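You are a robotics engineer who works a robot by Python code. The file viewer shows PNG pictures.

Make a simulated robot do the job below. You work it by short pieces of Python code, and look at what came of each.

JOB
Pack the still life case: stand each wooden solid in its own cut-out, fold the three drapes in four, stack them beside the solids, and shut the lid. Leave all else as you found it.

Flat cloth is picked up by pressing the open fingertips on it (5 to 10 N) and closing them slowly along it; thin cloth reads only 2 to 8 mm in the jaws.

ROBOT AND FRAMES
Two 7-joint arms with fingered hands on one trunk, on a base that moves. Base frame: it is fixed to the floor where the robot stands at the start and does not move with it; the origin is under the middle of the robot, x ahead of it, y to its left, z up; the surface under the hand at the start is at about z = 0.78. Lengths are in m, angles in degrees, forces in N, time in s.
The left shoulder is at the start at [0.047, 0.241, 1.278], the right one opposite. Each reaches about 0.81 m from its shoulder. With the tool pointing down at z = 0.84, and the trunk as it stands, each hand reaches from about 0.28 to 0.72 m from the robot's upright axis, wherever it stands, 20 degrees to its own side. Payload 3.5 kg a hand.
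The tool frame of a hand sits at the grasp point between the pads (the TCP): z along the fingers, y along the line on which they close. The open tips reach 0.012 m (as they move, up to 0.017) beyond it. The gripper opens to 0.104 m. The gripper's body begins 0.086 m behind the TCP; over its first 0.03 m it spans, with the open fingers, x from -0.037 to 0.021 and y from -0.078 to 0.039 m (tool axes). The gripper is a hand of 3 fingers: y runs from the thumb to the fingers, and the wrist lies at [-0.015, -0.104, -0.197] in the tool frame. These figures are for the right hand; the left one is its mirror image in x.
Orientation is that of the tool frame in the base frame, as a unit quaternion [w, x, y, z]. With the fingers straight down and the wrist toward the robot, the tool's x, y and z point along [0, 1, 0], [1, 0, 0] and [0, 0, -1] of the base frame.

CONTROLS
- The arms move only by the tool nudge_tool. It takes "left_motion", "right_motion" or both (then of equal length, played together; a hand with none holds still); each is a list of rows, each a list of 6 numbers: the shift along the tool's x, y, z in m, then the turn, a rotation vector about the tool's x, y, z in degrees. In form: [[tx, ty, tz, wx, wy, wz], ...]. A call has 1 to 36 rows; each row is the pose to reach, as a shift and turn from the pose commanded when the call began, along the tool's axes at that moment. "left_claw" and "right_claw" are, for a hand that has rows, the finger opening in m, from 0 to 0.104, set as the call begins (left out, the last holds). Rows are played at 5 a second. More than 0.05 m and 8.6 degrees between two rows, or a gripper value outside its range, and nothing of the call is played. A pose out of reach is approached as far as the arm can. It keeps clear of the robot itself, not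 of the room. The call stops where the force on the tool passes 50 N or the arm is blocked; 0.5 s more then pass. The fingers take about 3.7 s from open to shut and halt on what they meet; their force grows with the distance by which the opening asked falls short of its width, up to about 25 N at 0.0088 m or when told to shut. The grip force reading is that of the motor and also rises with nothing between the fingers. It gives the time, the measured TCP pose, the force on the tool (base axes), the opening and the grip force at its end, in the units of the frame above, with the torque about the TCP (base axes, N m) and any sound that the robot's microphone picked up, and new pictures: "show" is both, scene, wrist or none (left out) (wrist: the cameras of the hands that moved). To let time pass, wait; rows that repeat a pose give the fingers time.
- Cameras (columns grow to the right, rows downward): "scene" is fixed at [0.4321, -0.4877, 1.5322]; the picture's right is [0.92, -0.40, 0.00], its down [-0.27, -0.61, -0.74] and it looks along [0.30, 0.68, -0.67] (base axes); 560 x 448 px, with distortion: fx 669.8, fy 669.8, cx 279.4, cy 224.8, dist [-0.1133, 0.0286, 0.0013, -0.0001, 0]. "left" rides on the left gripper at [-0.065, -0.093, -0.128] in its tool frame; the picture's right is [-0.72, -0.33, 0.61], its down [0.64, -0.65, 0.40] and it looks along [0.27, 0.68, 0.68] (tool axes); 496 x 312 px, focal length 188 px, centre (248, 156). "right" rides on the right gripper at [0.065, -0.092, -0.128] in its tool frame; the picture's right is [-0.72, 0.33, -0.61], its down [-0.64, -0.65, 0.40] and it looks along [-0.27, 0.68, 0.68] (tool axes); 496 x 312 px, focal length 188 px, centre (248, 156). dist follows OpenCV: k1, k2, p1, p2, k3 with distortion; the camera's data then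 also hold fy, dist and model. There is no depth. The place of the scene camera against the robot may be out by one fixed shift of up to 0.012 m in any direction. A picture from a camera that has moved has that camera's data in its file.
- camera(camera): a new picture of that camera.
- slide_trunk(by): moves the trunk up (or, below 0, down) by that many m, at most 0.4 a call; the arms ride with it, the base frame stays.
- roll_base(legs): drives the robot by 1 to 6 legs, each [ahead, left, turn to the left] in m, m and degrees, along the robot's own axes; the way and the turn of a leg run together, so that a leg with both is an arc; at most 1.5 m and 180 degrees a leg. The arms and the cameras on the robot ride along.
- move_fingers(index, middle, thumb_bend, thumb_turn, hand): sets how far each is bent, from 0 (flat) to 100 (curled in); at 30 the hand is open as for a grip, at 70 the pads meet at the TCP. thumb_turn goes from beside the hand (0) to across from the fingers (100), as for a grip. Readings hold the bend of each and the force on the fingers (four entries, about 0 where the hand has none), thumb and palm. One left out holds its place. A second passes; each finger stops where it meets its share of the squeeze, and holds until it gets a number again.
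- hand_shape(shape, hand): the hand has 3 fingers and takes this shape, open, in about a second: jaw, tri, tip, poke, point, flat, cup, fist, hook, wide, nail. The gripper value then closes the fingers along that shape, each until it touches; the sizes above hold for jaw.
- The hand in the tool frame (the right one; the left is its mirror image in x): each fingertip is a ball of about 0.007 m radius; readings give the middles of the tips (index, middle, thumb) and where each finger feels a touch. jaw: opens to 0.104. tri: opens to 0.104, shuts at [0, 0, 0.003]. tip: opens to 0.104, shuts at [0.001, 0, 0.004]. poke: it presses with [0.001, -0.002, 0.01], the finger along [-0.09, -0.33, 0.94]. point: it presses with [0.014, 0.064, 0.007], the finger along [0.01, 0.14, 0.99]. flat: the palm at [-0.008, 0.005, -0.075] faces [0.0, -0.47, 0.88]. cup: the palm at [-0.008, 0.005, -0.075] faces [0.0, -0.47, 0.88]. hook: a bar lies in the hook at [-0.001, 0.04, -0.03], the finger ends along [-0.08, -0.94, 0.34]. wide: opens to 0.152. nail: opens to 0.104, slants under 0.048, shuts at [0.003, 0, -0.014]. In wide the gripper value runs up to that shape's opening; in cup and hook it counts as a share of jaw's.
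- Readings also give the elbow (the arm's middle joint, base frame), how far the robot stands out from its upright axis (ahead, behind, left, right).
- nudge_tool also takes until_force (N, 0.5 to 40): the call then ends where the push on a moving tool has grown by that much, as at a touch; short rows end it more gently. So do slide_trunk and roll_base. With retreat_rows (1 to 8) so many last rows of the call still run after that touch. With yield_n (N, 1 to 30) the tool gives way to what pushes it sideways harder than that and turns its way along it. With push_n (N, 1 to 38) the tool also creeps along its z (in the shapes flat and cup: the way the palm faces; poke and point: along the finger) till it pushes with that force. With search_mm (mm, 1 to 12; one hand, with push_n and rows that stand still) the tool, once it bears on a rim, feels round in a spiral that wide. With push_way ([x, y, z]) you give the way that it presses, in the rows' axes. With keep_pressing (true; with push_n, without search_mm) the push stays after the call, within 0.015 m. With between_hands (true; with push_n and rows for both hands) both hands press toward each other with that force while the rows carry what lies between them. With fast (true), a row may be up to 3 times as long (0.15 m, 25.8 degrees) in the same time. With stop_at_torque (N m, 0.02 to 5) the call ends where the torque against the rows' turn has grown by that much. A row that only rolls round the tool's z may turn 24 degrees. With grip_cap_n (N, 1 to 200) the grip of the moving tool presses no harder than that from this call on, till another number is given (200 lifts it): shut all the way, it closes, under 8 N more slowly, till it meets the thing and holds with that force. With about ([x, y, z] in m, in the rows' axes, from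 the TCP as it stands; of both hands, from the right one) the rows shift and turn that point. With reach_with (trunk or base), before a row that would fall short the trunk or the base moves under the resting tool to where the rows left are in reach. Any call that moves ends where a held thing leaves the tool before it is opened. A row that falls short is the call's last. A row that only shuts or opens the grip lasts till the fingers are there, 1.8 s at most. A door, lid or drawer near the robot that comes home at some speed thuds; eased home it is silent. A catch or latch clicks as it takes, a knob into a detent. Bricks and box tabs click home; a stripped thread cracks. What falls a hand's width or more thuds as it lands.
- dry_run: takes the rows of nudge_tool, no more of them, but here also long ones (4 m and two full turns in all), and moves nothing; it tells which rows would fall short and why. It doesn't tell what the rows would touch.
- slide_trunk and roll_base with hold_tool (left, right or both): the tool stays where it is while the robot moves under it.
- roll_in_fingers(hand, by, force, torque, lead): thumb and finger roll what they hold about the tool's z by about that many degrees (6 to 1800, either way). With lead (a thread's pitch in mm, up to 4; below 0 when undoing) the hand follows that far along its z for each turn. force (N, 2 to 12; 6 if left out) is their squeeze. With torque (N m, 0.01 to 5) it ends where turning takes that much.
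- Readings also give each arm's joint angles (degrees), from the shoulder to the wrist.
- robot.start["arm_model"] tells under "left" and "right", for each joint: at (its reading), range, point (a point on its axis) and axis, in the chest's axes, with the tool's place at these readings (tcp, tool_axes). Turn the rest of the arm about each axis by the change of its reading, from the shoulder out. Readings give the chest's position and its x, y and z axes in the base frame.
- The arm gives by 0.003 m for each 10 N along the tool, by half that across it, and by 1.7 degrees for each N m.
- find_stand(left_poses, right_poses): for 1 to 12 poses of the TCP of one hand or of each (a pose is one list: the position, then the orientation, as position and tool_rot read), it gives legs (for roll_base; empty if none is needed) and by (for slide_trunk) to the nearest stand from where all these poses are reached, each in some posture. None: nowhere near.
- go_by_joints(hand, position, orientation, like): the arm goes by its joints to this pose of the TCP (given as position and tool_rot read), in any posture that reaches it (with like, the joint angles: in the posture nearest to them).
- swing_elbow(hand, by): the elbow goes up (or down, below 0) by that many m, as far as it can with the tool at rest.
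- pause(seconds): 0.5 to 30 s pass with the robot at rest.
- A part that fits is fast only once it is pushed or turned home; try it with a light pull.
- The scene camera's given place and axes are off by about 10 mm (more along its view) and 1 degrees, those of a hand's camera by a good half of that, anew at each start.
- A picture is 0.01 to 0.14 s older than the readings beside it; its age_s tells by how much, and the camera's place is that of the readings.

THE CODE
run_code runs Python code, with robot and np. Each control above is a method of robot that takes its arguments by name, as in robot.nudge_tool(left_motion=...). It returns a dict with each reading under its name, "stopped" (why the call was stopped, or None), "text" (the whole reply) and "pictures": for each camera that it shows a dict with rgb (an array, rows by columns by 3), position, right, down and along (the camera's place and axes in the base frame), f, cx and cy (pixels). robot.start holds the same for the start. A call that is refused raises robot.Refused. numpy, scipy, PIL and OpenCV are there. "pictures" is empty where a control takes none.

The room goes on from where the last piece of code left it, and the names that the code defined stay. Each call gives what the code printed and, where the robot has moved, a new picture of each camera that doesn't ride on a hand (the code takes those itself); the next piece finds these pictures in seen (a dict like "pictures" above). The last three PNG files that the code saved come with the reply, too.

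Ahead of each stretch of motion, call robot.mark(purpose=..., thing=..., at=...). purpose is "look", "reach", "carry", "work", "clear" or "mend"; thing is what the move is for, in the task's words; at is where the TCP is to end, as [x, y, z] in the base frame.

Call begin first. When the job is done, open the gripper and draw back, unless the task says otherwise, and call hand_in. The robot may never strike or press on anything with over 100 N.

Request:
begin()

```text
The code runs in /workdir/runs/start0.
clock: 0.0
left_position: [0.4736, 0.163, 1.0906]
left_tool_rot: [0.0, 0.707, 0.707, 0.0]
left_contact_force: [0.0, 0.0, 0.0]
left_wrist_torque: [0.0, 0.0, 0.0]
left_width: 0.1036
left_grasp_force: 0.1
left_shape: jaw
left_bend: [30.0, 30.0, 30.0, 97.0]
left_finger forces: [0.0, 0.0, 0.0, 0.0, 0.0, 0.1]
left_fingertips: [[-0.0057, 0.0579, 0.0029], [0.0115, 0.0588, 0.0036], [-0.0007, -0.0594, 0.0019]]
left_joint angles: [66.5, 40.0, -55.0, 123.0, 43.9, -100.4, 63.0]
left_elbow: [0.273, 0.416, 1.177]
right_position: [0.452, -0.1703, 1.1024]
right_tool_rot: [0.0, 0.707, 0.707, 0.0]
right_contact_force: [0.0, 0.0, 0.0]
right_wrist_torque: [0.0, 0.0, 0.0]
right_width: 0.1036
right_grasp_force: 0.1
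right_shape: jaw
right_bend: [30.0, 30.0, 30.0, 97.0]
right_finger forces: [0.0, 0.1, 0.1, 0.1, 0.1, 0.1]
right_fingertips: [[0.0058, 0.0581, 0.0031], [-0.0108, 0.0586, 0.004], [-0.0001, -0.0592, 0.0015]]
right_joint angles: [70.3, 44.1, -57.6, 128.1, -131.6, 100.8, -112.7]
right_elbow: [0.267, -0.433, 1.197]
trunk travel left (down, up): [-0.374, 0.38]
robot x, y, heading: [0.0006, -0.0004, -0.0]
stands out: [0.55, 0.24, 0.49, 0.51]
chest position: [0.0274, -0.0, 1.2796]
chest axes: [[0.9971, 0.0, -0.0761], [0.0, 1.0, 0.0], [0.0761, 0.0, 0.9971]]
at 0 s; pictures: scene
```

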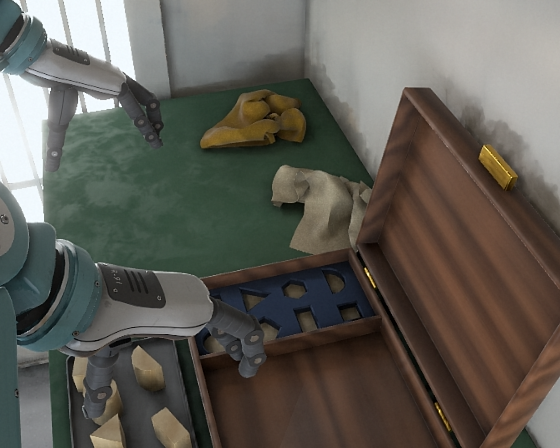

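```python
import numpy as np, json
from PIL import Image
print(robot.start.keys())
print(robot.start['arm_model'])
def save(p,name,scale=2):
    im=Image.fromarray(p['rgb']); im=im.resize((im.width*scale,im.height*scale),Image.LANCZOS); im.save(name)
P0={}
for c in ['scene','left','right']:
    r=robot.camera(camera=c)
    p=r['pictures'][c]; P0[c]=p
    print(c,{k:v for k,v in p.items() if k!='rgb'})
    save(p,c+'.png',2 if c=='scene' else 3)
```

```text
dict_keys(['stopped', 'text', 'clock', 'left_position', 'left_tool_rot', 'left_contact_force', 'left_wrist_torque', 'left_width', 'left_grasp_force', 'left_shape', 'left_bend', 'left_finger forces', 'left_fingertips', 'left_joint angles', 'left_elbow', 'right_position', 'right_tool_rot', 'right_contact_force', 'right_wrist_torque', 'right_width', 'right_grasp_force', 'right_shape', 'right_bend', 'right_finger forces', 'right_fingertips', 'right_joint angles', 'right_elbow', 'trunk travel left (down, up)', 'robot x, y, heading', 'stands out', 'chest position', 'chest axes', 'pictures', 'arm_model'])
{'left': {'at': [66.46, 40.01, -55.03, 122.96, 43.87, -100.44, 63.01], 'range': [[-66.0, 170.0], [-23.0, 147.0], [-147.0, 147.0], [2.0, 144.0], [-164.0, 164.0], [-115.0, 115.0], [-172.0, 172.0]], 'point': [[0.02, 0.1735, 0.0], [0.02, 0.2405, 0.0], [0.0835, 0.2987, -0.0277], [0.2522, 0.4164, -0.0832], [0.2995, 0.344, -0.0473], [0.3402, 0.1781, 0.0343], [0.3765, 0.1781, -0.007]], 'axis': [[0.0, -1.0, 0.0], [0.3994, 0.0, 0.9168], [-0.7022, -0.6429, 0.3059], [0.0105, -0.439, -0.8984], [-0.2152, 0.8764, -0.4308], [-0.6691, -0.4536, -0.5886], [-0.6606, 0.0001, 0.7508]], 'slides': [False, False, False, False, False, False, False], 'tcp': [0.4593, 0.163, -0.1545], 'tool_axes': [[0.0002, 1.0, 0.0], [0.9971, -0.0002, 0.0757], [0.0757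, 0.0, -0.9971]]}, 'right': {'at': [70.26, 44.06, -57.56, 128.11, -131.57, 100.83, -112.68], 'range': [[-66.0, 170.0], [-23.0, 147.0], [-147.0, 147.0], [2.0, 144.0], [-164.0, 164.0], [-115.0, 115.0], [-172.0, 172.0]], 'point': [[0.02, -0.1735, 0.0], [0.02, -0.2405, 0.0], [0.0812, -0.3034, -0.022], [0.2451, -0.4328, -0.0644], [0.2876, -0.3571, -0.0296], [0.3179, -0.1855, 0.0444], [0.3542, -0.1855, 0.0031]], 'axis': [[0.0, -1.0, 0.0], [-0.3378, 0.0, -0.9412], [0.6764, -0.6954, -0.2427], [-0.0661, -0.3855, 0.9203], [0.1598, 0.9064, 0.3911], [-0.693, 0.3852, -0.6094], [0.6604, 0.0003, -0.7509]], 'slides': [False, False, False, False, False, False, False], 'tcp': [0.4369, -0.1703, -0.1444], 'tool_axes': [[-0.0005, 1.0, 0.0], [0.9971, 0.0005, 0.0755], [0.0755, 0.0, -0.9971]]}}
scene {'position': array([ 0.4321, -0.4877,  1.5322]), 'right': array([ 0.9175, -0.3978,  0.    ]), 'down': array([-0.266 , -0.6136, -0.7435]), 'along': array([ 0.2957,  0.6821, -0.6688]), 'f': 669.8, 'cx': 279.4, 'cy': 224.8, 'fy': 669.8, 'dist': array([-1.133e-01,  2.860e-02,  1.300e-03, -1.000e-04,  0.000e+00]), 'model': 'radial', 'age_s': 0.083}
left {'position': array([0.3817, 0.0985, 1.2187]), 'right': array([-0.327 , -0.7187, -0.6136]), 'down': array([-0.652 ,  0.6416, -0.404 ]), 'along': array([ 0.684 ,  0.2679, -0.6785]), 'f': 187.7, 'cx': 248.0, 'cy': 156.0, 'age_s': 0.042}
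right {'position': array([ 0.3597, -0.1042,  1.2306]), 'right': array([ 0.3262, -0.7196,  0.6131]), 'down': array([-0.653 , -0.6404, -0.4042]), 'along': array([ 0.6835, -0.2685, -0.6788]), 'f': 187.7, 'cx': 248.0, 'cy': 156.0, 'age_s': 0.018}
at 0 s; pictures: scene.png, left.png, right.png
```

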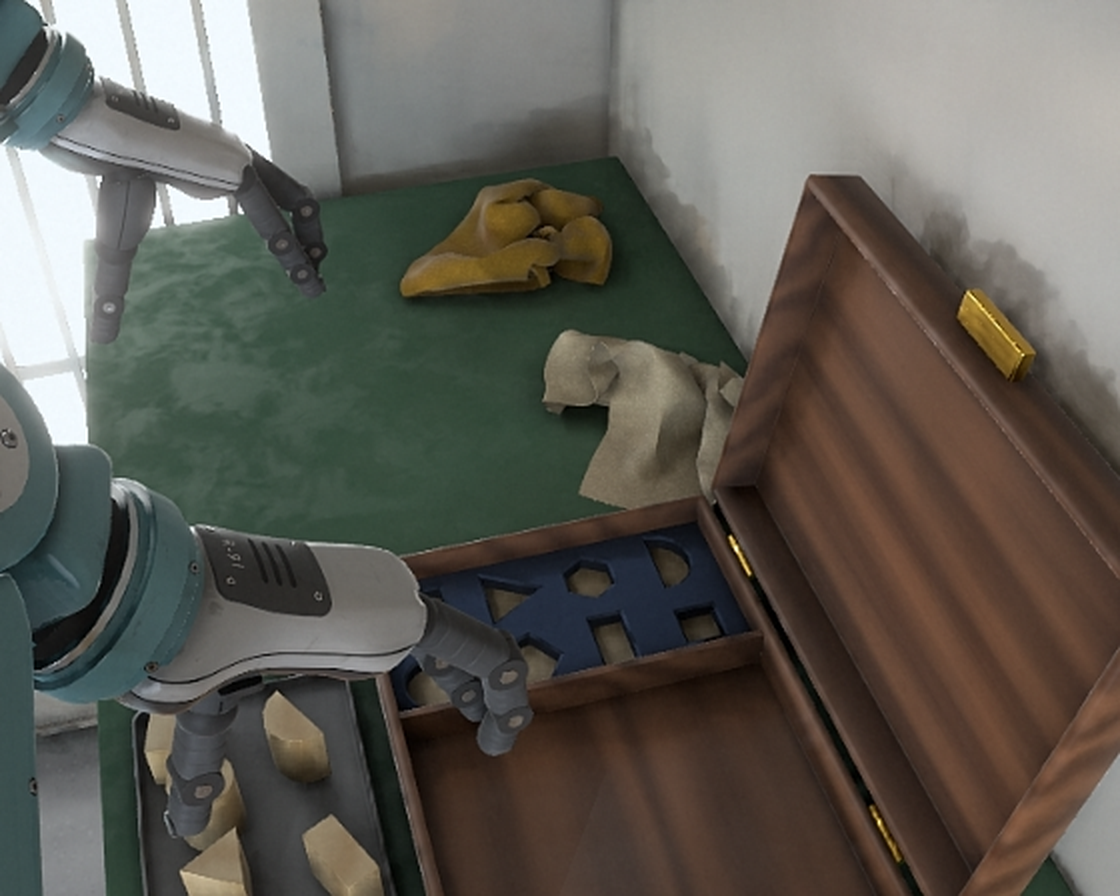

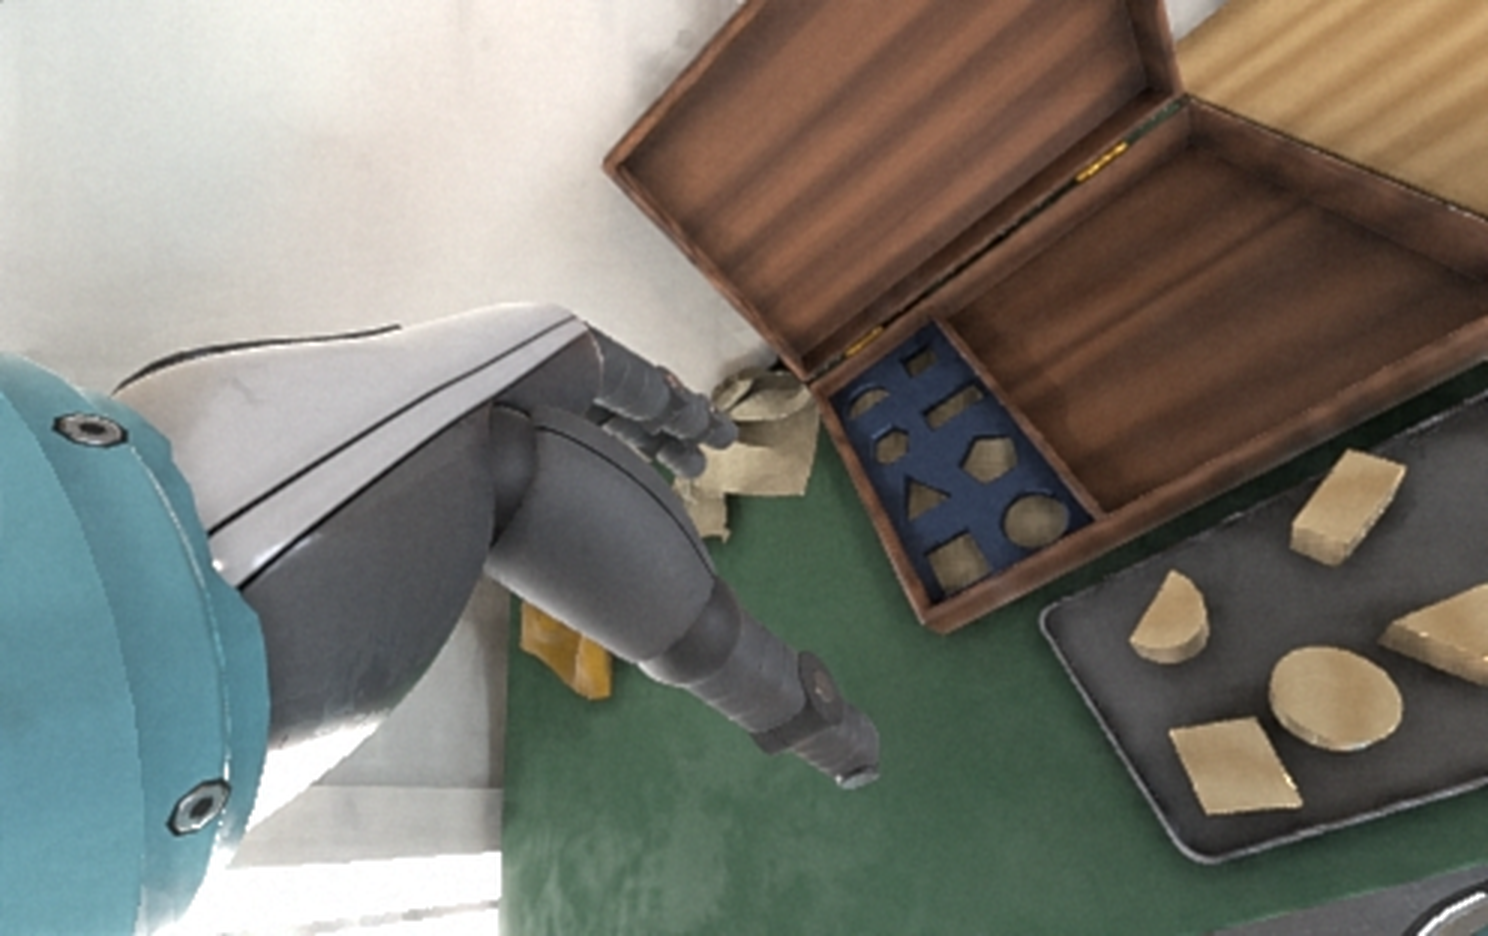

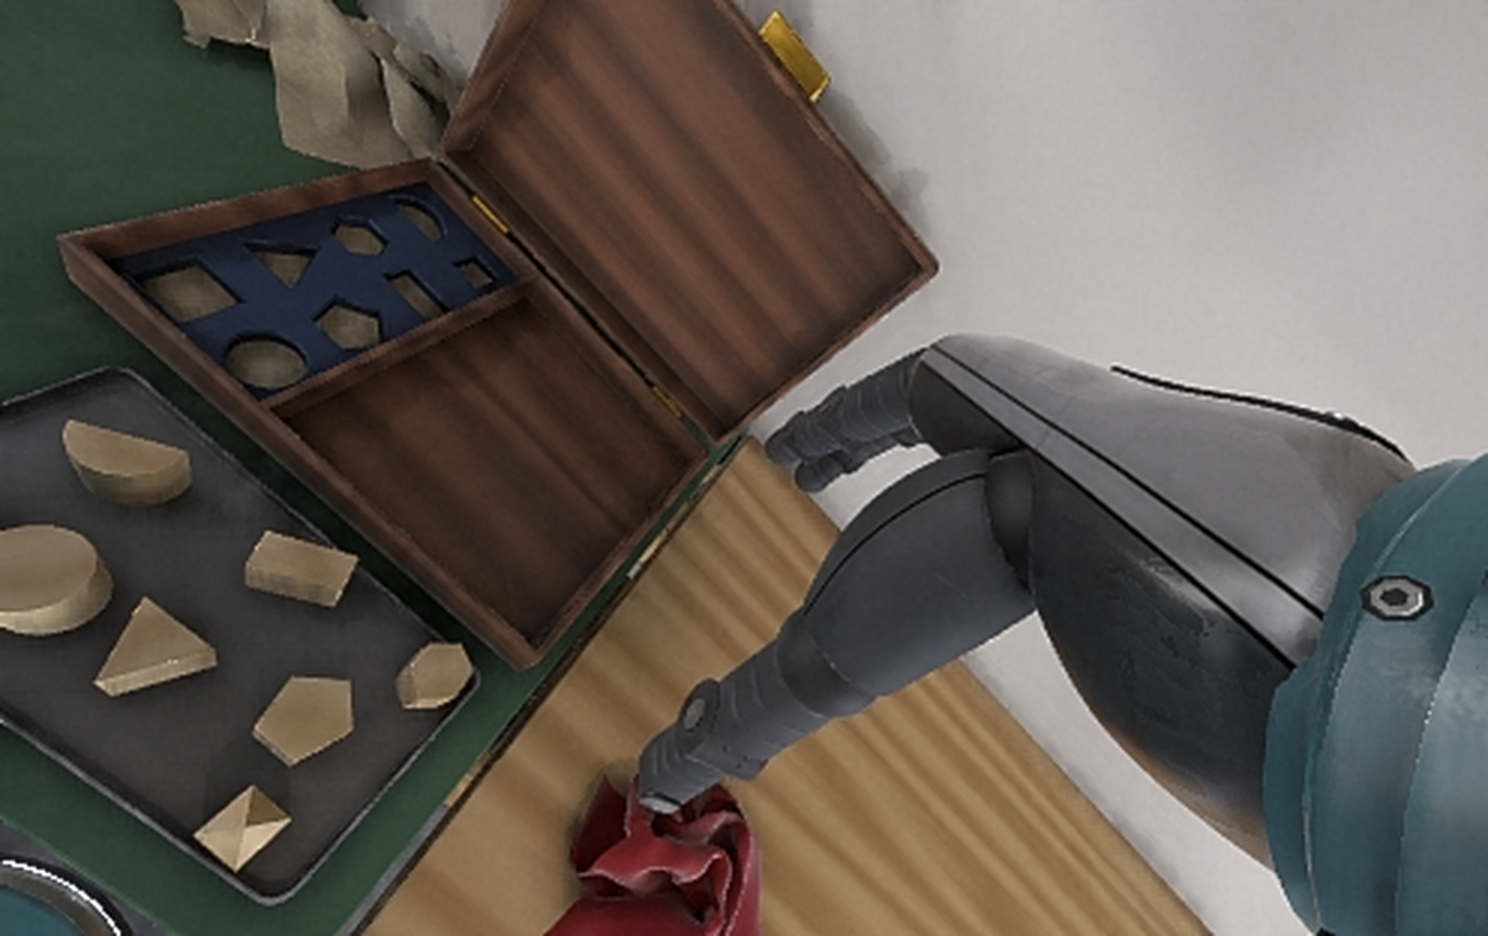

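```python
import cv2, pickle
from scipy.spatial.transform import Rotation as Rot
def camR(p): 
    R=np.array([p['right'],p['down'],p['along']],float)
    U,S,Vt=np.linalg.svd(R); return U@Vt
def proj(p,X):
    X=np.asarray(X,float); c=(X-np.array(p['position']))@camR(p).T
    x=c[...,0]/c[...,2]; y=c[...,1]/c[...,2]
    if 'dist' in p and p['dist'] is not None:
        k1,k2,p1,p2,k3=p['dist']; r2=x*x+y*y; k=1+k1*r2+k2*r2**2+k3*r2**3
        x,y=x*k+2*p1*x*y+p2*(r2+2*x*x), y*k+p1*(r2+2*y*y)+2*p2*x*y
    u=p['f']*x+p['cx']; v=p.get('fy',p['f'])*y+p['cy']
    u=np.where(c[...,2]>0.01,u,-1e4)
    return np.stack([u,v],-1)
def ray(p,uv):
    uv=np.asarray(uv,float)
    if 'dist' in p and p['dist'] is not None:
        K=np.array([[p['f'],0,p['cx']],[0,p.get('fy',p['f']),p['cy']],[0,0,1]])
        xy=cv2.undistortPoints(uv.reshape(-1,1,2),K,np.array(p['dist'],float)).reshape(uv.shape)
    else:
        xy=(uv-[p['cx'],p['cy']])/p['f']
    d=np.concatenate([xy,np.ones(xy.shape[:-1]+(1,))],-1)@camR(p)
    return d/np.linalg.norm(d,axis=-1,keepdims=True)
def back(p,uv,z):
    d=ray(p,uv); o=np.array(p['position']); t=(z-o[2])/d[...,2]
    return o+d*t[...,None]
def tri(obs):
    A=np.zeros((3,3));b=np.zeros(3)
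    for p,uv in obs:
        d=ray(p,uv);M=np.eye(3)-np.outer(d,d);A+=M;b+=M@np.array(p['position'])
    X=np.linalg.solve(A,b)
    return X,[np.round(proj(p,X)-np.array(uv),1) for p,uv in obs]
def top(p,z,xr,yr,res=0.001,grid=0.05,name=None,gain=1.0):
    # image: up = +x, left = +y
    xs=np.arange(xr[1],xr[0],-res); ys=np.arange(yr[1],yr[0],-res)
    X,Y=np.meshgrid(xs,ys,indexing='ij')
    uv=proj(p,np.stack([X,Y,np.full_like(X,z)],-1)).astype(np.float32)
    im=cv2.remap(p['rgb'],uv[...,0],uv[...,1],cv2.INTER_CUBIC)
    im=np.clip(im.astype(float)*gain,0,255).astype(np.uint8).copy()
    if grid:
        ov=im.copy()
        for x in np.arange(np.ceil(xr[0]/grid)*grid,xr[1],grid):
            r=int(round((xr[1]-x)/res)); cv2.line(ov,(0,r),(im.shape[1],r),(255,255,255),1)
        for y in np.arange(np.ceil(yr[0]/grid)*grid,yr[1],grid):
            c=int(round((yr[1]-y)/res)); cv2.line(ov,(c,0),(c,im.shape[0]),(255,255,255),1)
        im=cv2.addWeighted(ov,0.25,im,0.75,0)
        for x in np.arange(np.ceil(xr[0]/grid)*grid,xr[1],grid):
            r=int(round((xr[1]-x)/res)); cv2.putText(im,'%.2f'%x,(2,r-2),0,0.4,(255,255,0),1)
        for y in np.arange(np.ceil(yr[0]/grid)*grid,yr[1],grid):
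            c=int(round((yr[1]-y)/res)); cv2.putText(im,'%.2f'%y,(c+2,12),0,0.4,(255,255,0),1)
    if name: Image.fromarray(im).save(name)
    return im
top(P0['scene'],0.78,(0.1,1.1),(-0.5,0.9),0.001,0.1,'a.png');
top(P0['left'],0.78,(0.1,1.1),(-0.8,0.8),0.001,0.1,'b.png');
top(P0['right'],0.78,(0.0,1.1),(-1.1,0.5),0.001,0.1,'c.png');
```

```text
at 0 s; pictures: a.png, b.png, c.png
```

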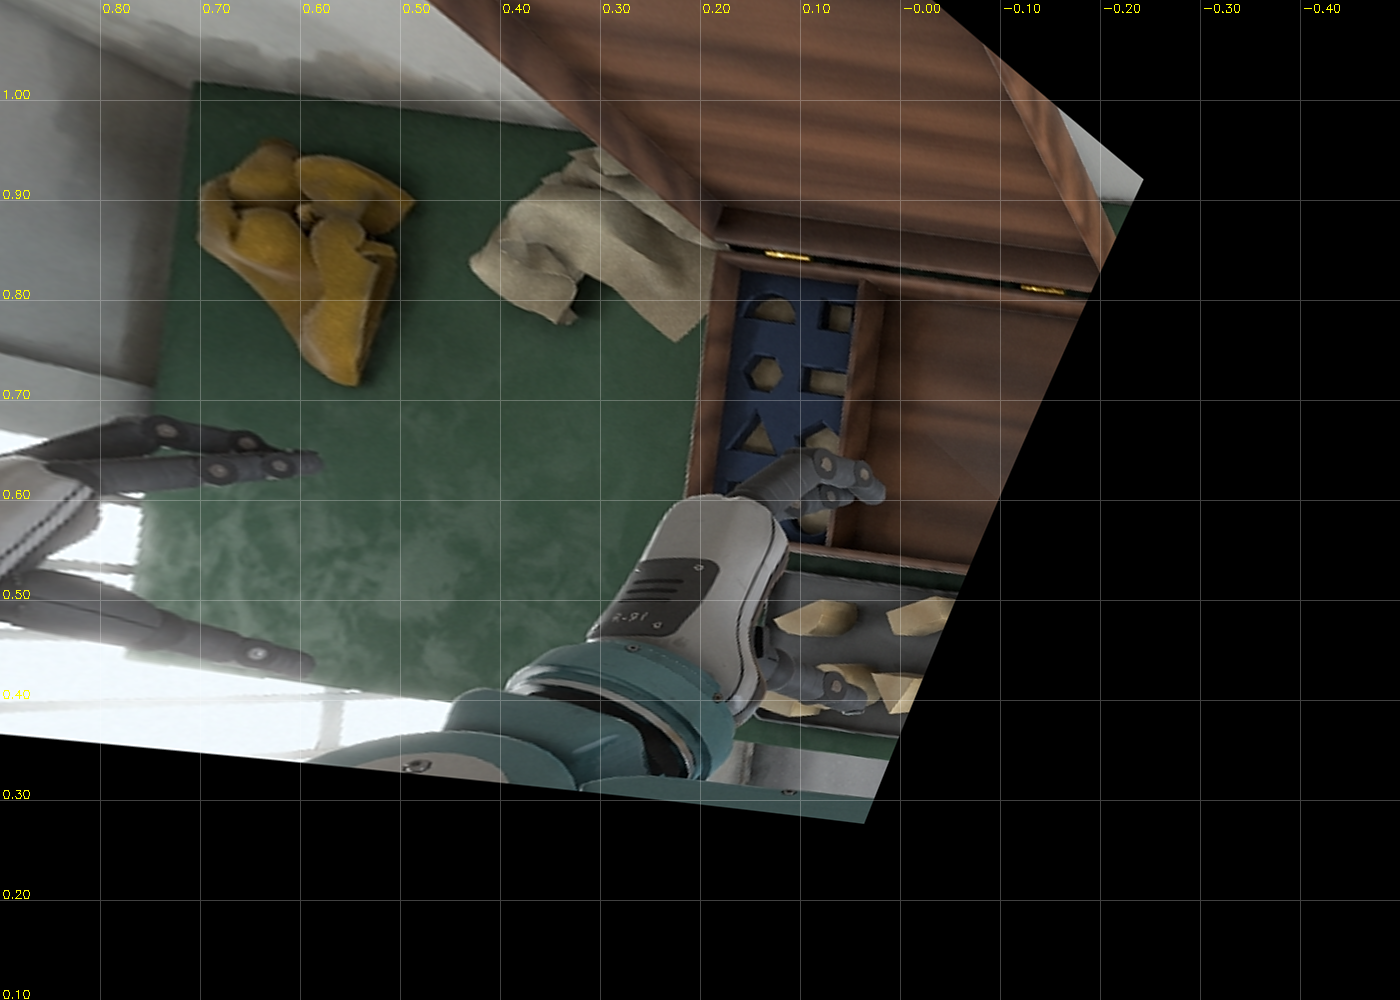

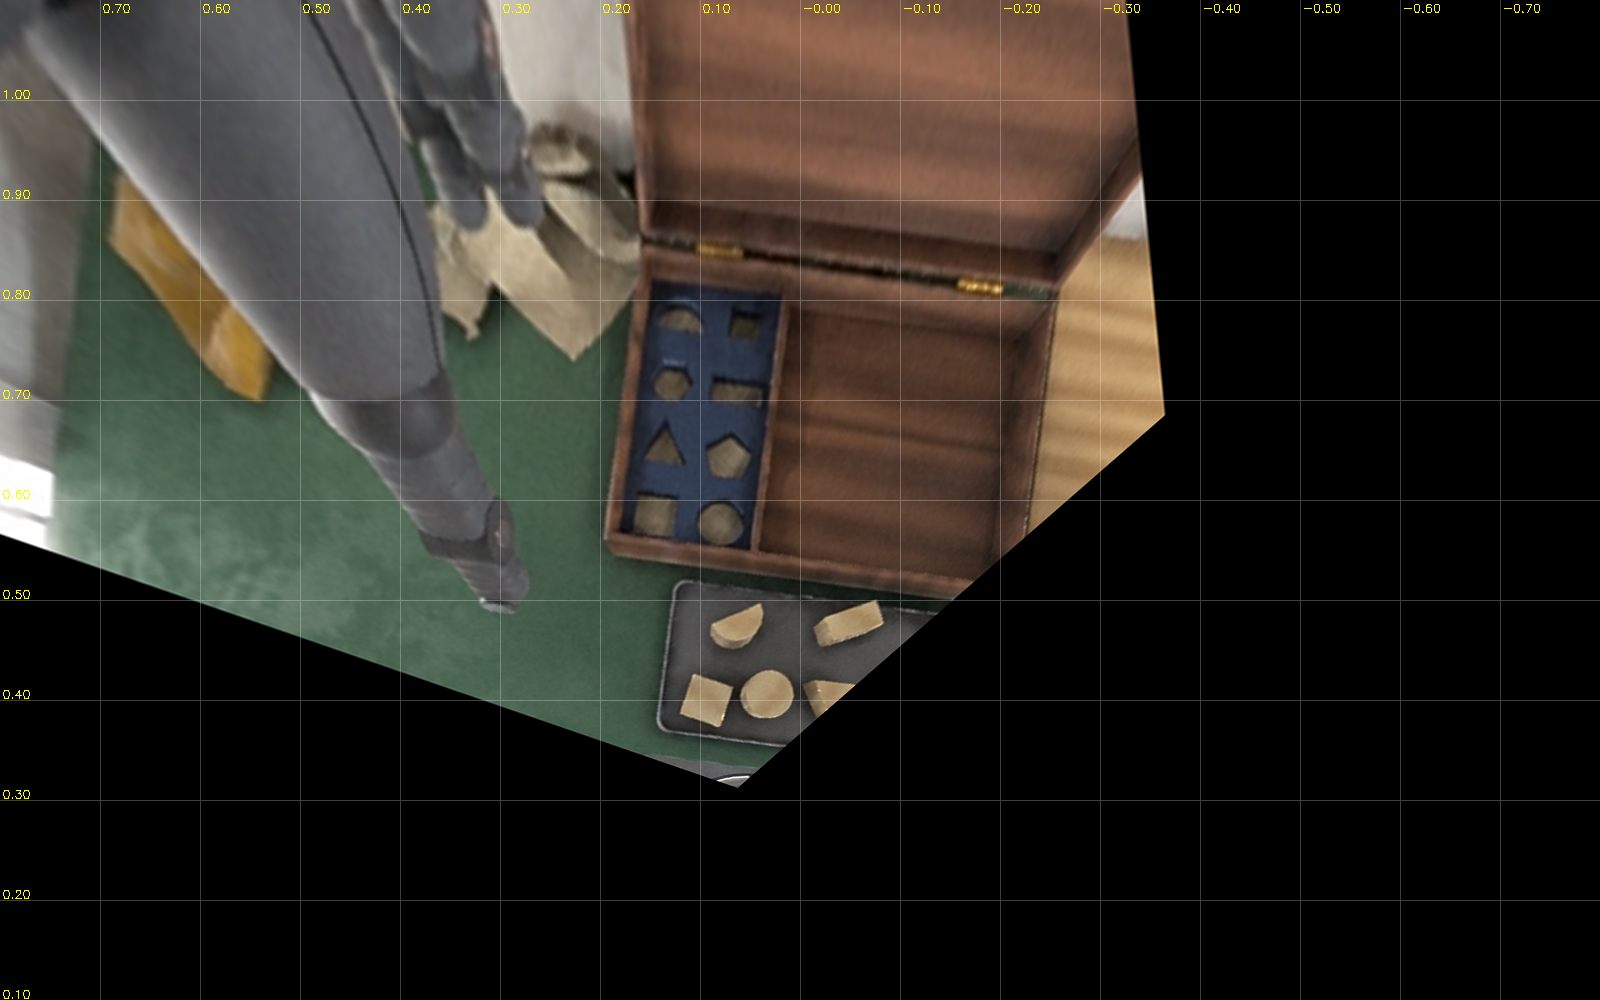

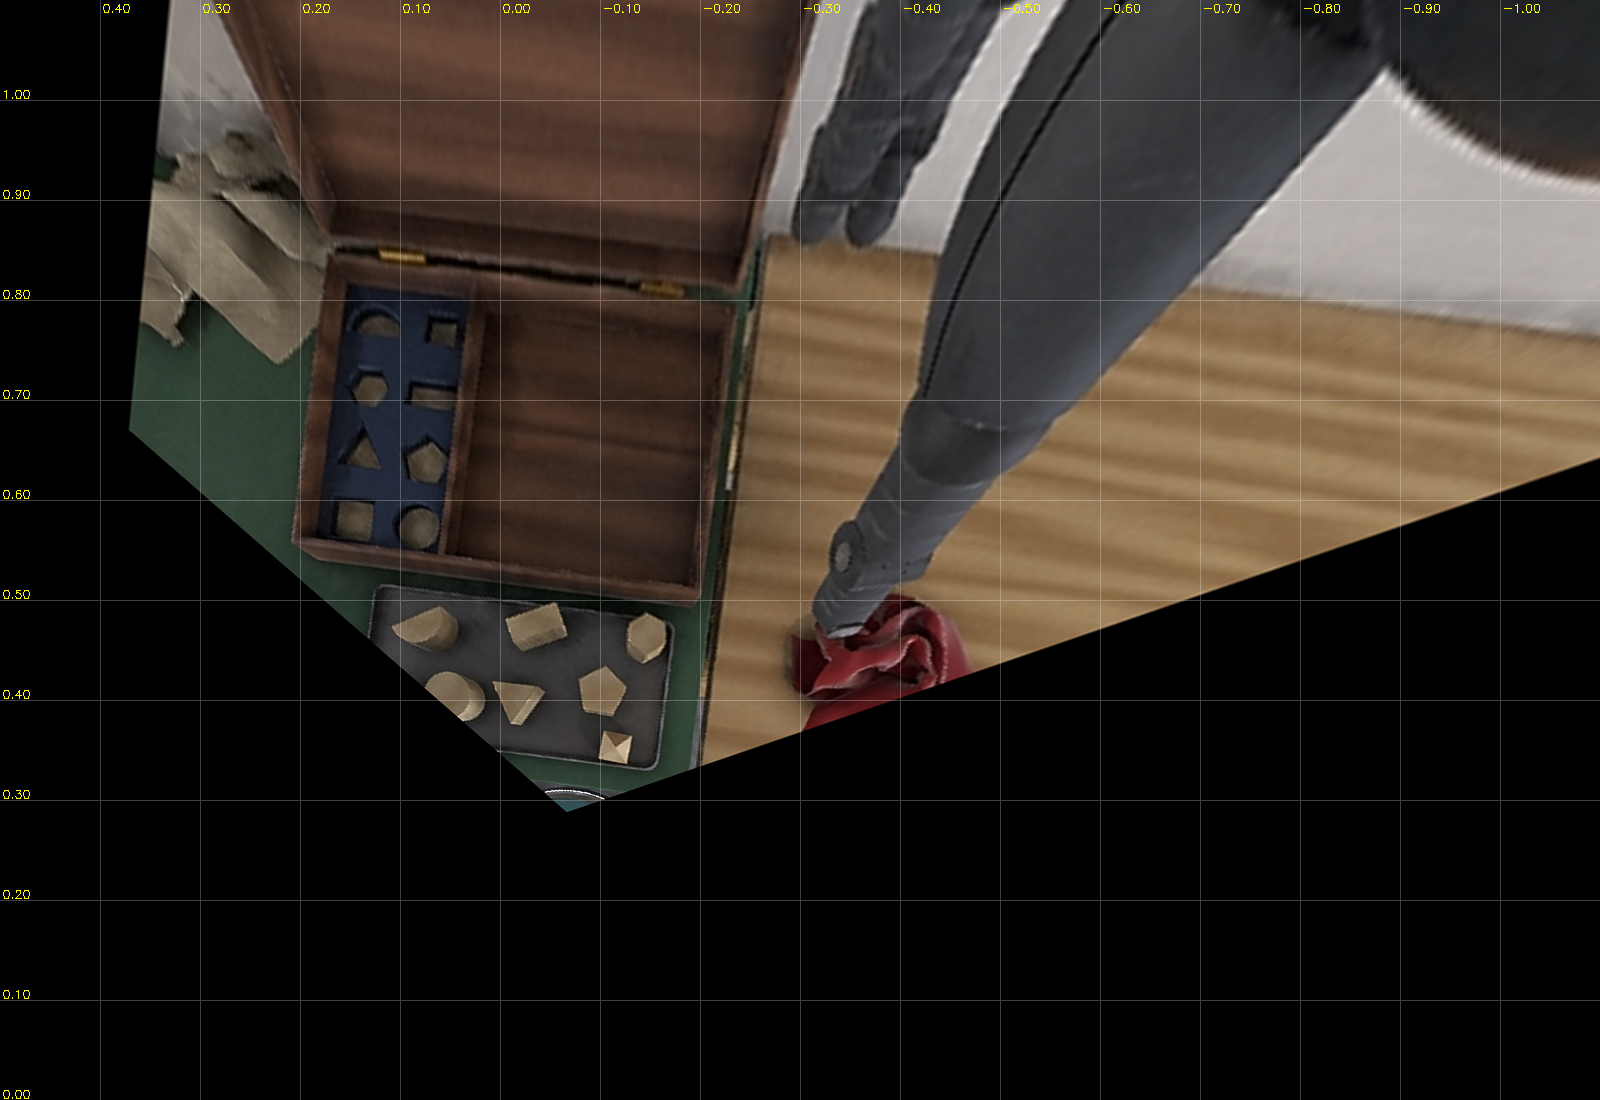

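```python
def snap(c,n=4):
    ps=[robot.camera(camera=c) for i in range(n)]
    r=ps[-1]; p=dict(r['pictures'][c])
    p['rgb']=np.mean([q['pictures'][c]['rgb'].astype(float) for q in ps],0).round().astype(np.uint8)
    p['cam']=c
    p['state']={k:v for k,v in r.items() if k not in('pictures','text')}
    return p
for c in ['scene','left','right']: P0[c]=snap(c,6)
def crop(p,u0,v0,u1,v1,s=6,name=None,gain=1.0,gamma=1.0,tick=10):
    im=p['rgb'] if isinstance(p,dict) else p
    us=(np.arange((u1-u0)*s)/s+u0).astype(np.float32); vs=(np.arange((v1-v0)*s)/s+v0).astype(np.float32)
    U,V=np.meshgrid(us,vs)
    o=cv2.remap(im,U,V,cv2.INTER_CUBIC).astype(float)
    o=np.clip(255*(np.clip(o*gain,0,255)/255)**gamma,0,255).astype(np.uint8).copy()
    if tick:
        for u in range(int(np.ceil(u0/tick)*tick),u1,tick):
            c=int((u-u0)*s); cv2.line(o,(c,0),(c,6),(255,255,0),1); 
            if u%(2*tick)==0: cv2.putText(o,str(u),(c-10,18),0,0.4,(255,255,0),1)
        for v in range(int(np.ceil(v0/tick)*tick),v1,tick):
            c=int((v-v0)*s); cv2.line(o,(0,c),(6,c),(255,255,0),1)
            if v%(2*tick)==0: cv2.putText(o,str(v),(8,c+4),0,0.4,(255,255,0),1)
    if name: Image.fromarray(o).save(name)
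    return o
crop(P0['right'],0,40,200,312,5,'a.png',gamma=0.75)
crop(P0['left'],256,90,496,300,6,'b.png',gamma=0.8)
crop(P0['scene'],50,230,400,448,4,'c.png',gamma=0.75);
print(P0['left']['state'])
```

```text
{'stopped': None, 'taken': ''}
at 0 s; pictures: a.png, b.png, c.png
```

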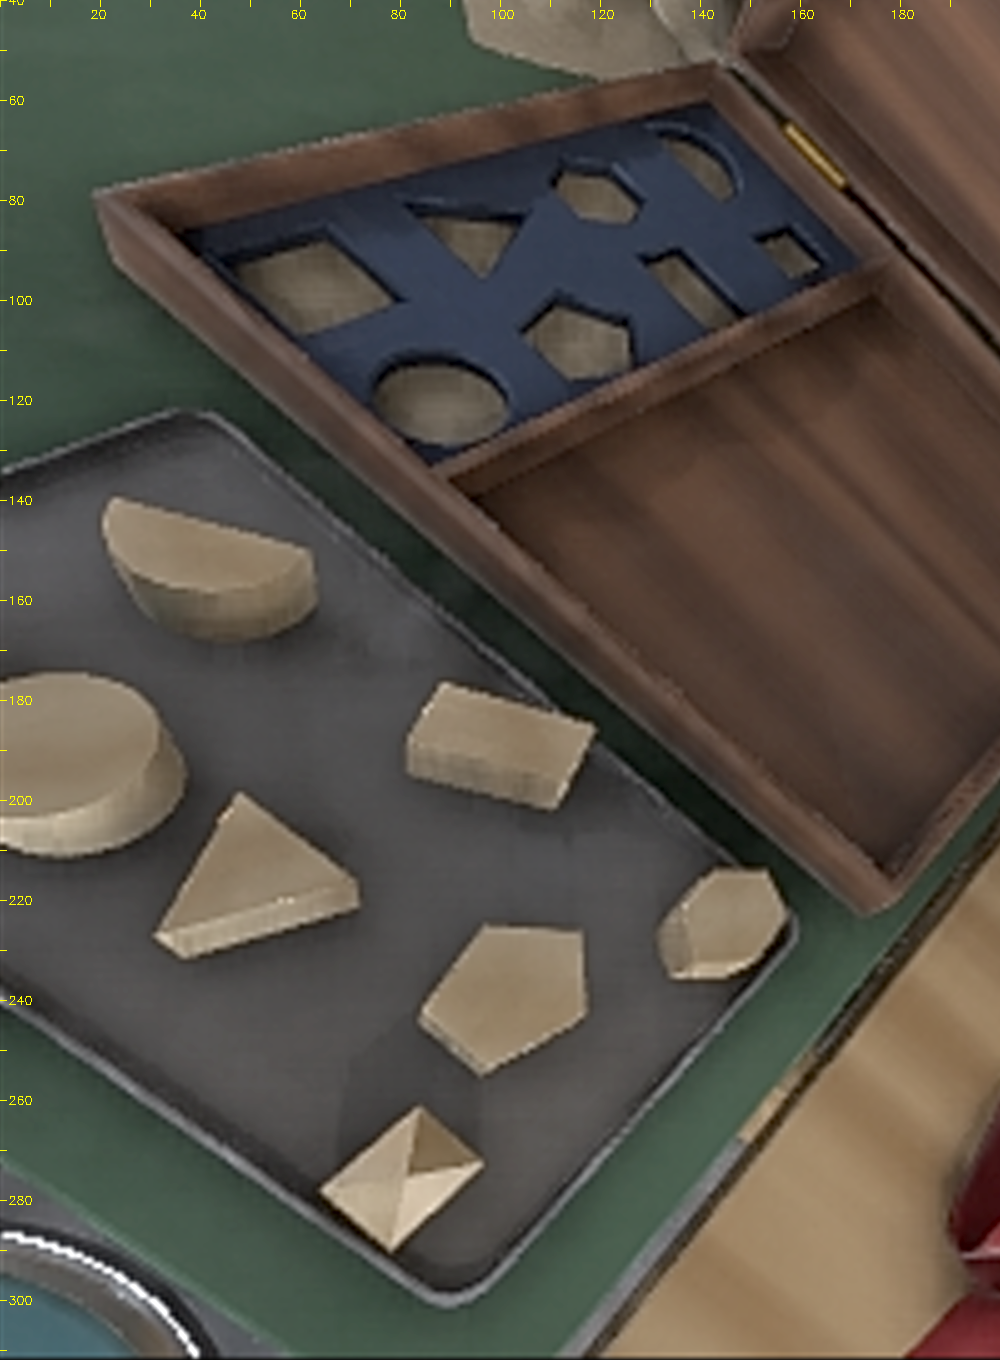

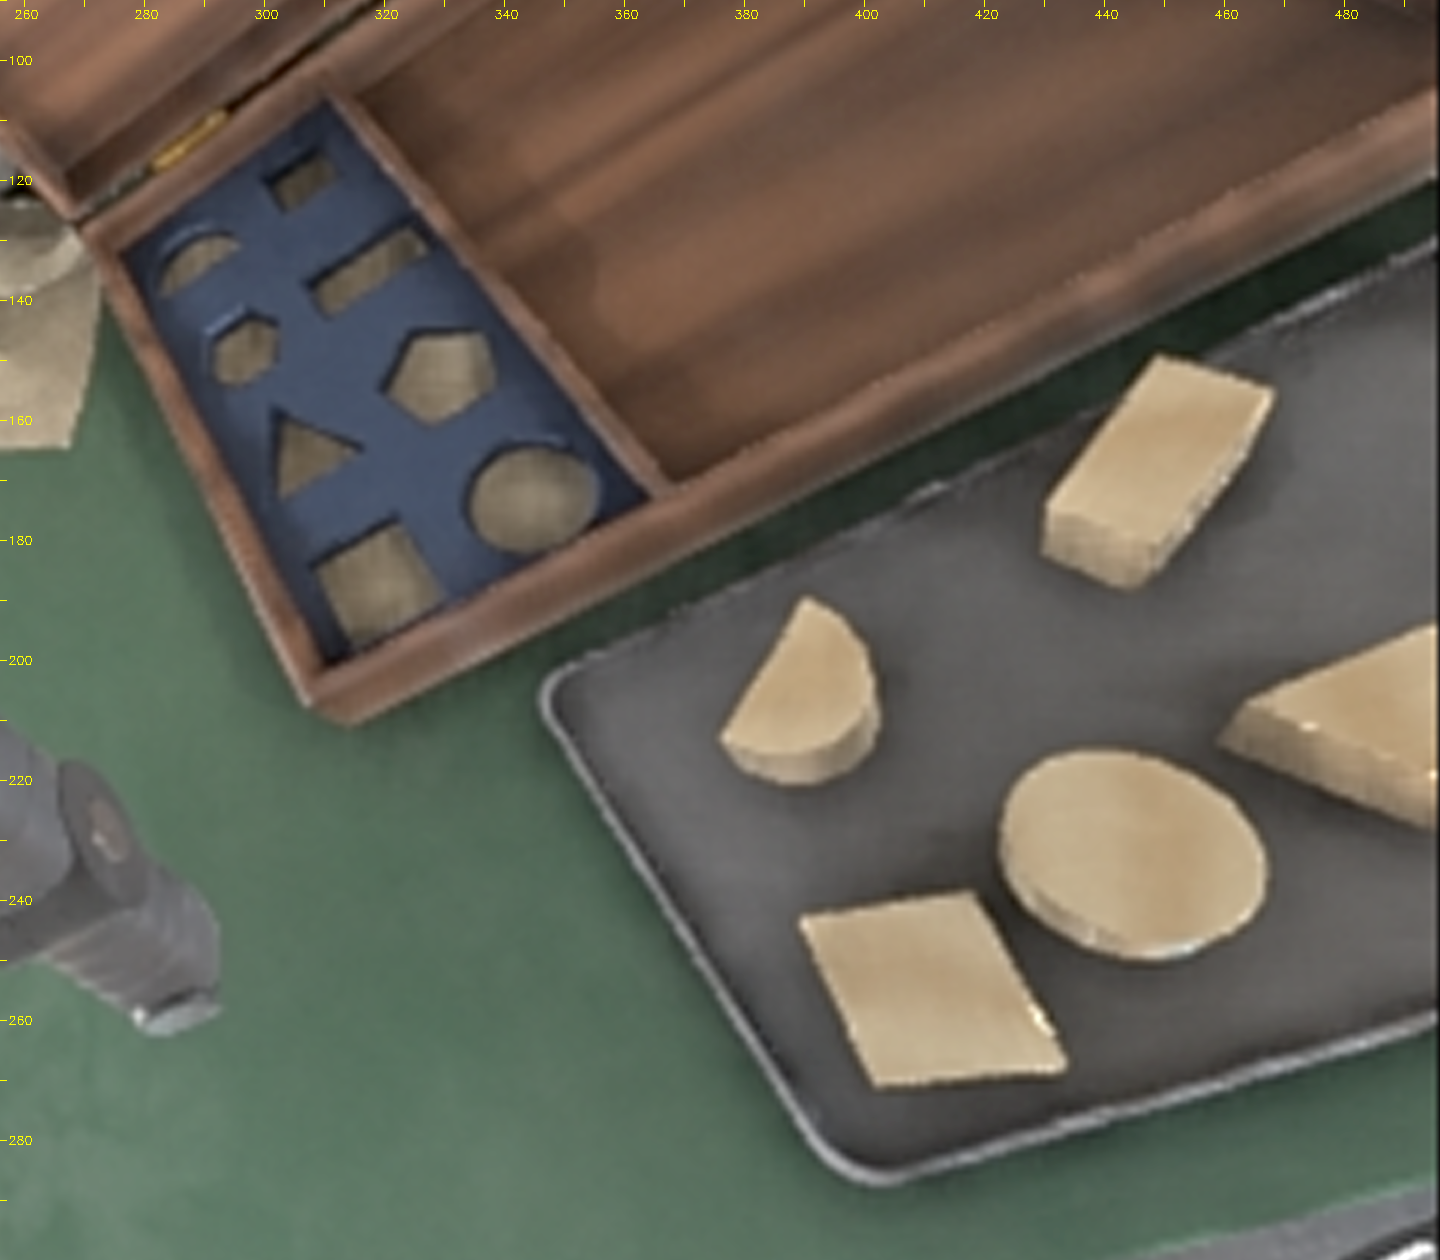

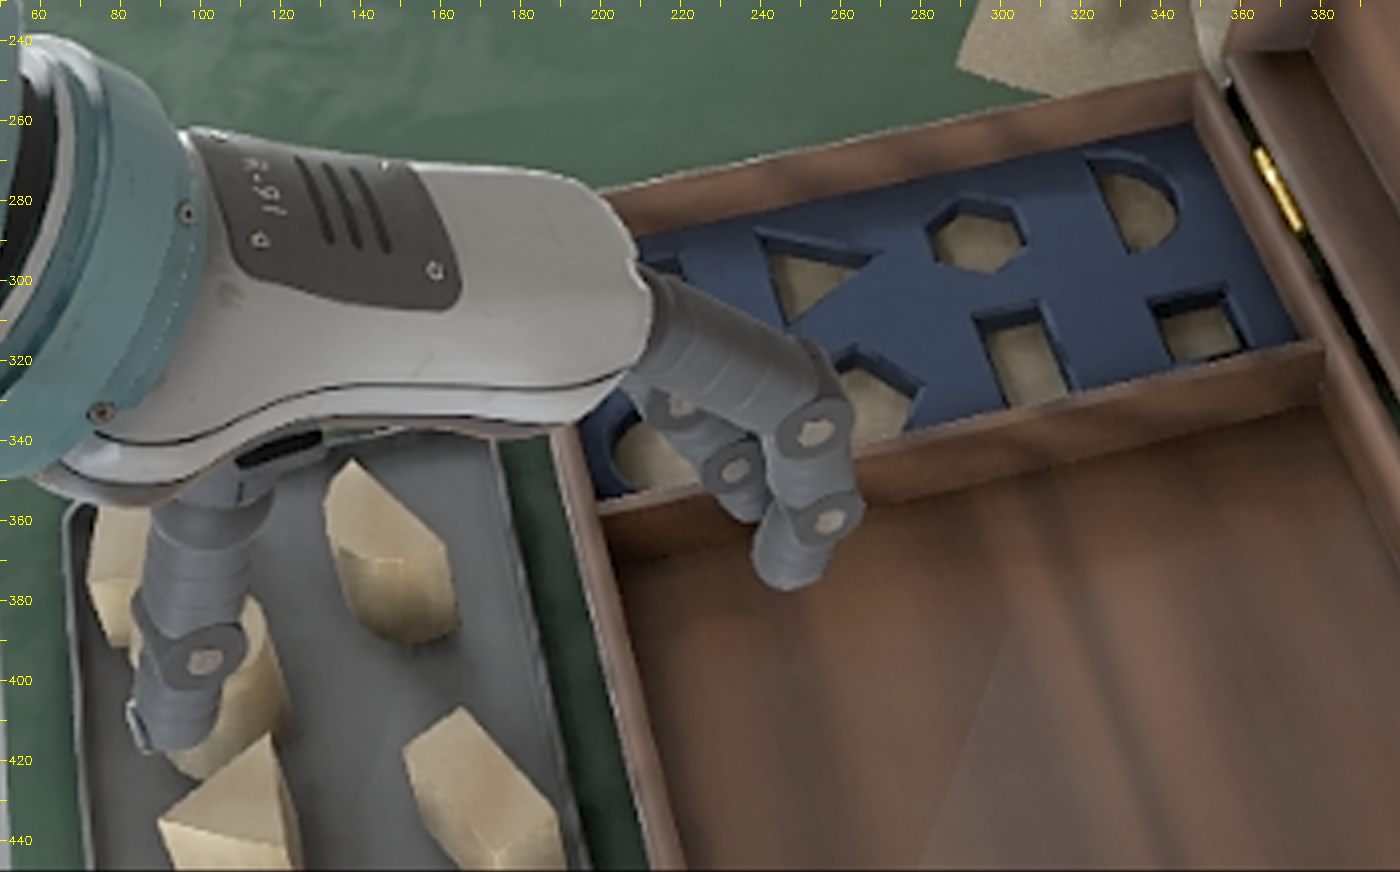

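```python
import time
R_=lambda x,y:(x/5,y/5+40); L_=lambda x,y:(x/6+256,y/6+90); S_=lambda x,y:(x/4+50,y/4+230)
pts={
'caseFL':dict(right=R_(95,195),left=L_(305,703)),
'caseFLb':dict(right=R_(113,262),left=L_(350,726)),
'caseBL':dict(right=R_(722,60),left=L_(80,230),scene=S_(1205,72)),
'halfA':dict(right=R_(115,497),left=L_(722,738),scene=S_(352,460)),
'halfB':dict(right=R_(312,550),left=L_(806,597),scene=S_(447,542)),
'rectA':dict(right=R_(443,683),left=L_(1045,508),scene=S_(462,706)),
'rectB':dict(right=R_(596,725),left=L_(1158,355),scene=S_(558,806)),
'rectC':dict(right=R_(408,735),left=L_(1160,545),scene=S_(403,750)),
'triA':dict(right=R_(238,792),left=L_(1243,703),scene=S_(268,735)),
'cut_tri_R':dict(right=R_(484,280),left=L_(280,503),scene=S_(787,325)),
'cut_tri_apex':dict(right=R_(528,205),left=L_(272,405),scene=S_(882,254)),
'cut_rect_FL':dict(right=R_(636,257),left=L_(328,318),scene=S_(972,316)),
'cut_sq_FL':dict(right=R_(750,236),left=L_(283,214),scene=S_(1146,301)),
'hinge1':dict(right=R_(815,155),left=L_(190,140),scene=S_(1280,190)),
'beige_corner':dict(right=R_(468,42),left=L_(70,447),scene=S_(957,68)),
'divB':dict(right=R_(885,258),left=L_(338,85),scene=S_(1320,343)),
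}
for k,v in pts.items():
    X,e=tri([(P0[c],uv) for c,uv in v.items()]); 
    X2,e2=tri([(P0[c],uv) for c,uv in v.items() if c!='scene'])
    print(k,X.round(4),[list(a) for a in e],X2.round(4))
```

```text
caseFL [0.5488 0.1899 0.8061] [[np.float64(1.5), np.float64(-0.8)], [np.float64(0.7), np.float64(1.0)]] [0.5488 0.1899 0.8061]
caseFLb [0.5457 0.1874 0.7725] [[np.float64(1.1), np.float64(-0.6)], [np.float64(0.5), np.float64(0.8)]] [0.5457 0.1874 0.7725]
caseBL [0.8312 0.1566 0.8033] [[np.float64(1.2), np.float64(-0.6)], [np.float64(-0.8), np.float64(0.4)], [np.float64(-1.5), np.float64(2.7)]] [0.8206 0.1528 0.81  ]
halfA [0.4702 0.0908 0.8195] [[np.float64(3.7), np.float64(-2.6)], [np.float64(-2.1), np.float64(-0.8)], [np.float64(-5.4), np.float64(3.8)]] [0.4655 0.0893 0.8209]
halfB [0.4898 0.0468 0.8183] [[np.float64(3.2), np.float64(-2.6)], [np.float64(-2.3), np.float64(-0.7)], [np.float64(-5.7), np.float64(4.3)]] [0.4847 0.0454 0.8201]
rectA [ 0.4772 -0.0125  0.8155] [[np.float64(2.5), np.float64(-2.6)], [np.float64(-2.5), np.float64(-0.8)], [np.float64(-5.8), np.float64(4.2)]] [ 0.4728 -0.0134  0.8158]
rectB [ 0.4931 -0.0591  0.8184] [[np.float64(2.4), np.float64(-2.5)], [np.float64(-2.9), np.float64(-0.5)], [np.float64(-6.2), np.float64(4.5)]] [ 0.488  -0.0596  0.8202]
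rectC [ 0.4563 -0.0204  0.8177] [[np.float64(3.0), np.float64(-1.9)], [np.float64(-3.4), np.float64(-0.9)], [np.float64(-6.0), np.float64(3.2)]] [ 0.4513 -0.0207  0.8221]
triA [ 0.4192 -0.0019  0.8214] [[np.float64(3.6), np.float64(-3.0)], [np.float64(-2.7), np.float64(-1.1)], [np.float64(-6.0), np.float64(3.2)]] [ 0.415  -0.0025  0.8224]
cut_tri_R [0.6616 0.1555 0.7341] [[np.float64(-4.4), np.float64(-4.5)], [np.float64(3.1), np.float64(-0.4)], [np.float64(3.6), np.float64(2.0)]] [0.6981 0.171  0.6752]
cut_tri_apex [0.6833 0.1375 0.7819] [[np.float64(2.5), np.float64(-0.2)], [np.float64(-1.6), np.float64(0.3)], [np.float64(-3.3), np.float64(3.0)]] [0.6702 0.1326 0.795 ]
cut_rect_FL [0.7004 0.0938 0.7832] [[np.float64(2.1), np.float64(-0.8)], [np.float64(-1.7), np.float64(0.2)], [np.float64(-3.5), np.float64(3.9)]] [0.6883 0.0904 0.7933]
cut_sq_FL [0.7639 0.0759 0.7821] [[np.float64(1.8), np.float64(-1.0)], [np.float64(-1.0), np.float64(0.6)], [np.float64(-2.6), np.float64(3.5)]] [0.7524 0.0733 0.7906]
hinge1 [0.8229 0.0854 0.8067] [[np.float64(1.8), np.float64(-0.6)], [np.float64(-1.4), np.float64(0.6)], [np.float64(-2.6), np.float64(3.8)]] [0.8064 0.0819 0.8176]
beige_corner [0.759  0.2377 0.7586] [[np.float64(2.8), np.float64(-0.5)], [np.float64(-1.5), np.float64(0.5)], [np.float64(-3.0), np.float64(3.8)]] [0.7406 0.2274 0.775 ]
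divB [0.8002 0.0185 0.7986] [[np.float64(1.0), np.float64(0.3)], [np.float64(-3.4), np.float64(-0.9)], [np.float64(-4.3), np.float64(5.7)]] [0.7797 0.0164 0.8122]
at 0 s; pictures: none, as the robot has not moved
```

```python
R0=np.array([[0,1,0],[1,0,0],[0,0,-1.]])
def Rz(d): return Rot.from_euler('z',d,degrees=True).as_matrix()
def Rx(d): return Rot.from_euler('x',d,degrees=True).as_matrix()
def Ry(d): return Rot.from_euler('y',d,degrees=True).as_matrix()
def TR(yaw,tilt=0,roll=0):
    # tilt>0: the fingers point toward tool +y (wrist lower); roll about tool y
    return Rz(yaw)@R0@Rx(-tilt)@Ry(roll)
def q2R(q): return Rot.from_quat([q[1],q[2],q[3],q[0]]).as_matrix()
def R2q(R):
    q=Rot.from_matrix(R).as_quat(); return [float(q[3]),float(q[0]),float(q[1]),float(q[2])]
def P7(p,R): return [float(a) for a in p]+R2q(R)
def fs(**k):
    r=robot.find_stand(**k); return r['text']
for h in ['left','right']:
    print(h)
    for nm,p,yaw in [('far',(0.78,0.11,0.81),-6.5),('farR',(0.77,0.05,0.81),-6.5),('near',(0.585,0.14,0.81),-6.5),('pyr',(0.355,-0.115,0.80),-6.5),
        ('half-156',(0.47,0.065,0.81),-156),('half24',(0.47,0.065,0.81),24),('far173',(0.78,0.11,0.81),173.5),('far90',(0.78,0.11,0.81),90),('far-90',(0.78,0.11,0.81),-90)]:
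        try: print(' ',nm,fs(**{h+'_poses':[P7(p,TR(yaw))]}))
        except Exception as e: print(nm,e)
```

```text
left
  far legs: [[0.15, 0.075, 0.0]]
by: -0.2
  farR legs: [[0.075, 0.0, 0.0], [0.0, 0.0, -15.0]]
by: -0.2
  near legs: []
by: -0.1
  pyr legs: []
by: -0.1
  half-156 legs: []
by: -0.3
  half24 legs: []
by: 0.0
  far173 legs: [[0.225, 0.15, 0.0], [0.0, 0.0, -60.0]]
by: -0.1
  far90 legs: [[0.15, 0.075, 0.0], [0.0, 0.0, -30.0]]
by: -0.2
  far-90 legs: [[0.15, 0.075, 0.0], [0.0, 0.0, -30.0]]
by: -0.2
right
  far legs: [[0.225, 0.15, 0.0]]
by: -0.1
  farR legs: [[0.15, 0.075, 0.0]]
by: -0.2
  near legs: [[0.0, 0.0, 15.0]]
by: -0.2
  pyr legs: []
by: 0.0
  half-156 legs: [[0.15, 0.075, 0.0]]
by: -0.2
  half24 legs: []
by: -0.1
  far173 legs: [[0.225, 0.15, 0.0], [0.0, 0.0, 60.0]]
by: -0.1
  far90 legs: [[0.15, 0.075, 0.0], [0.0, 0.0, 30.0]]
by: -0.2
  far-90 legs: [[0.225, 0.15, 0.0], [0.0, 0.0, 30.0]]
by: -0.1
at 0 s; pictures: scene
```

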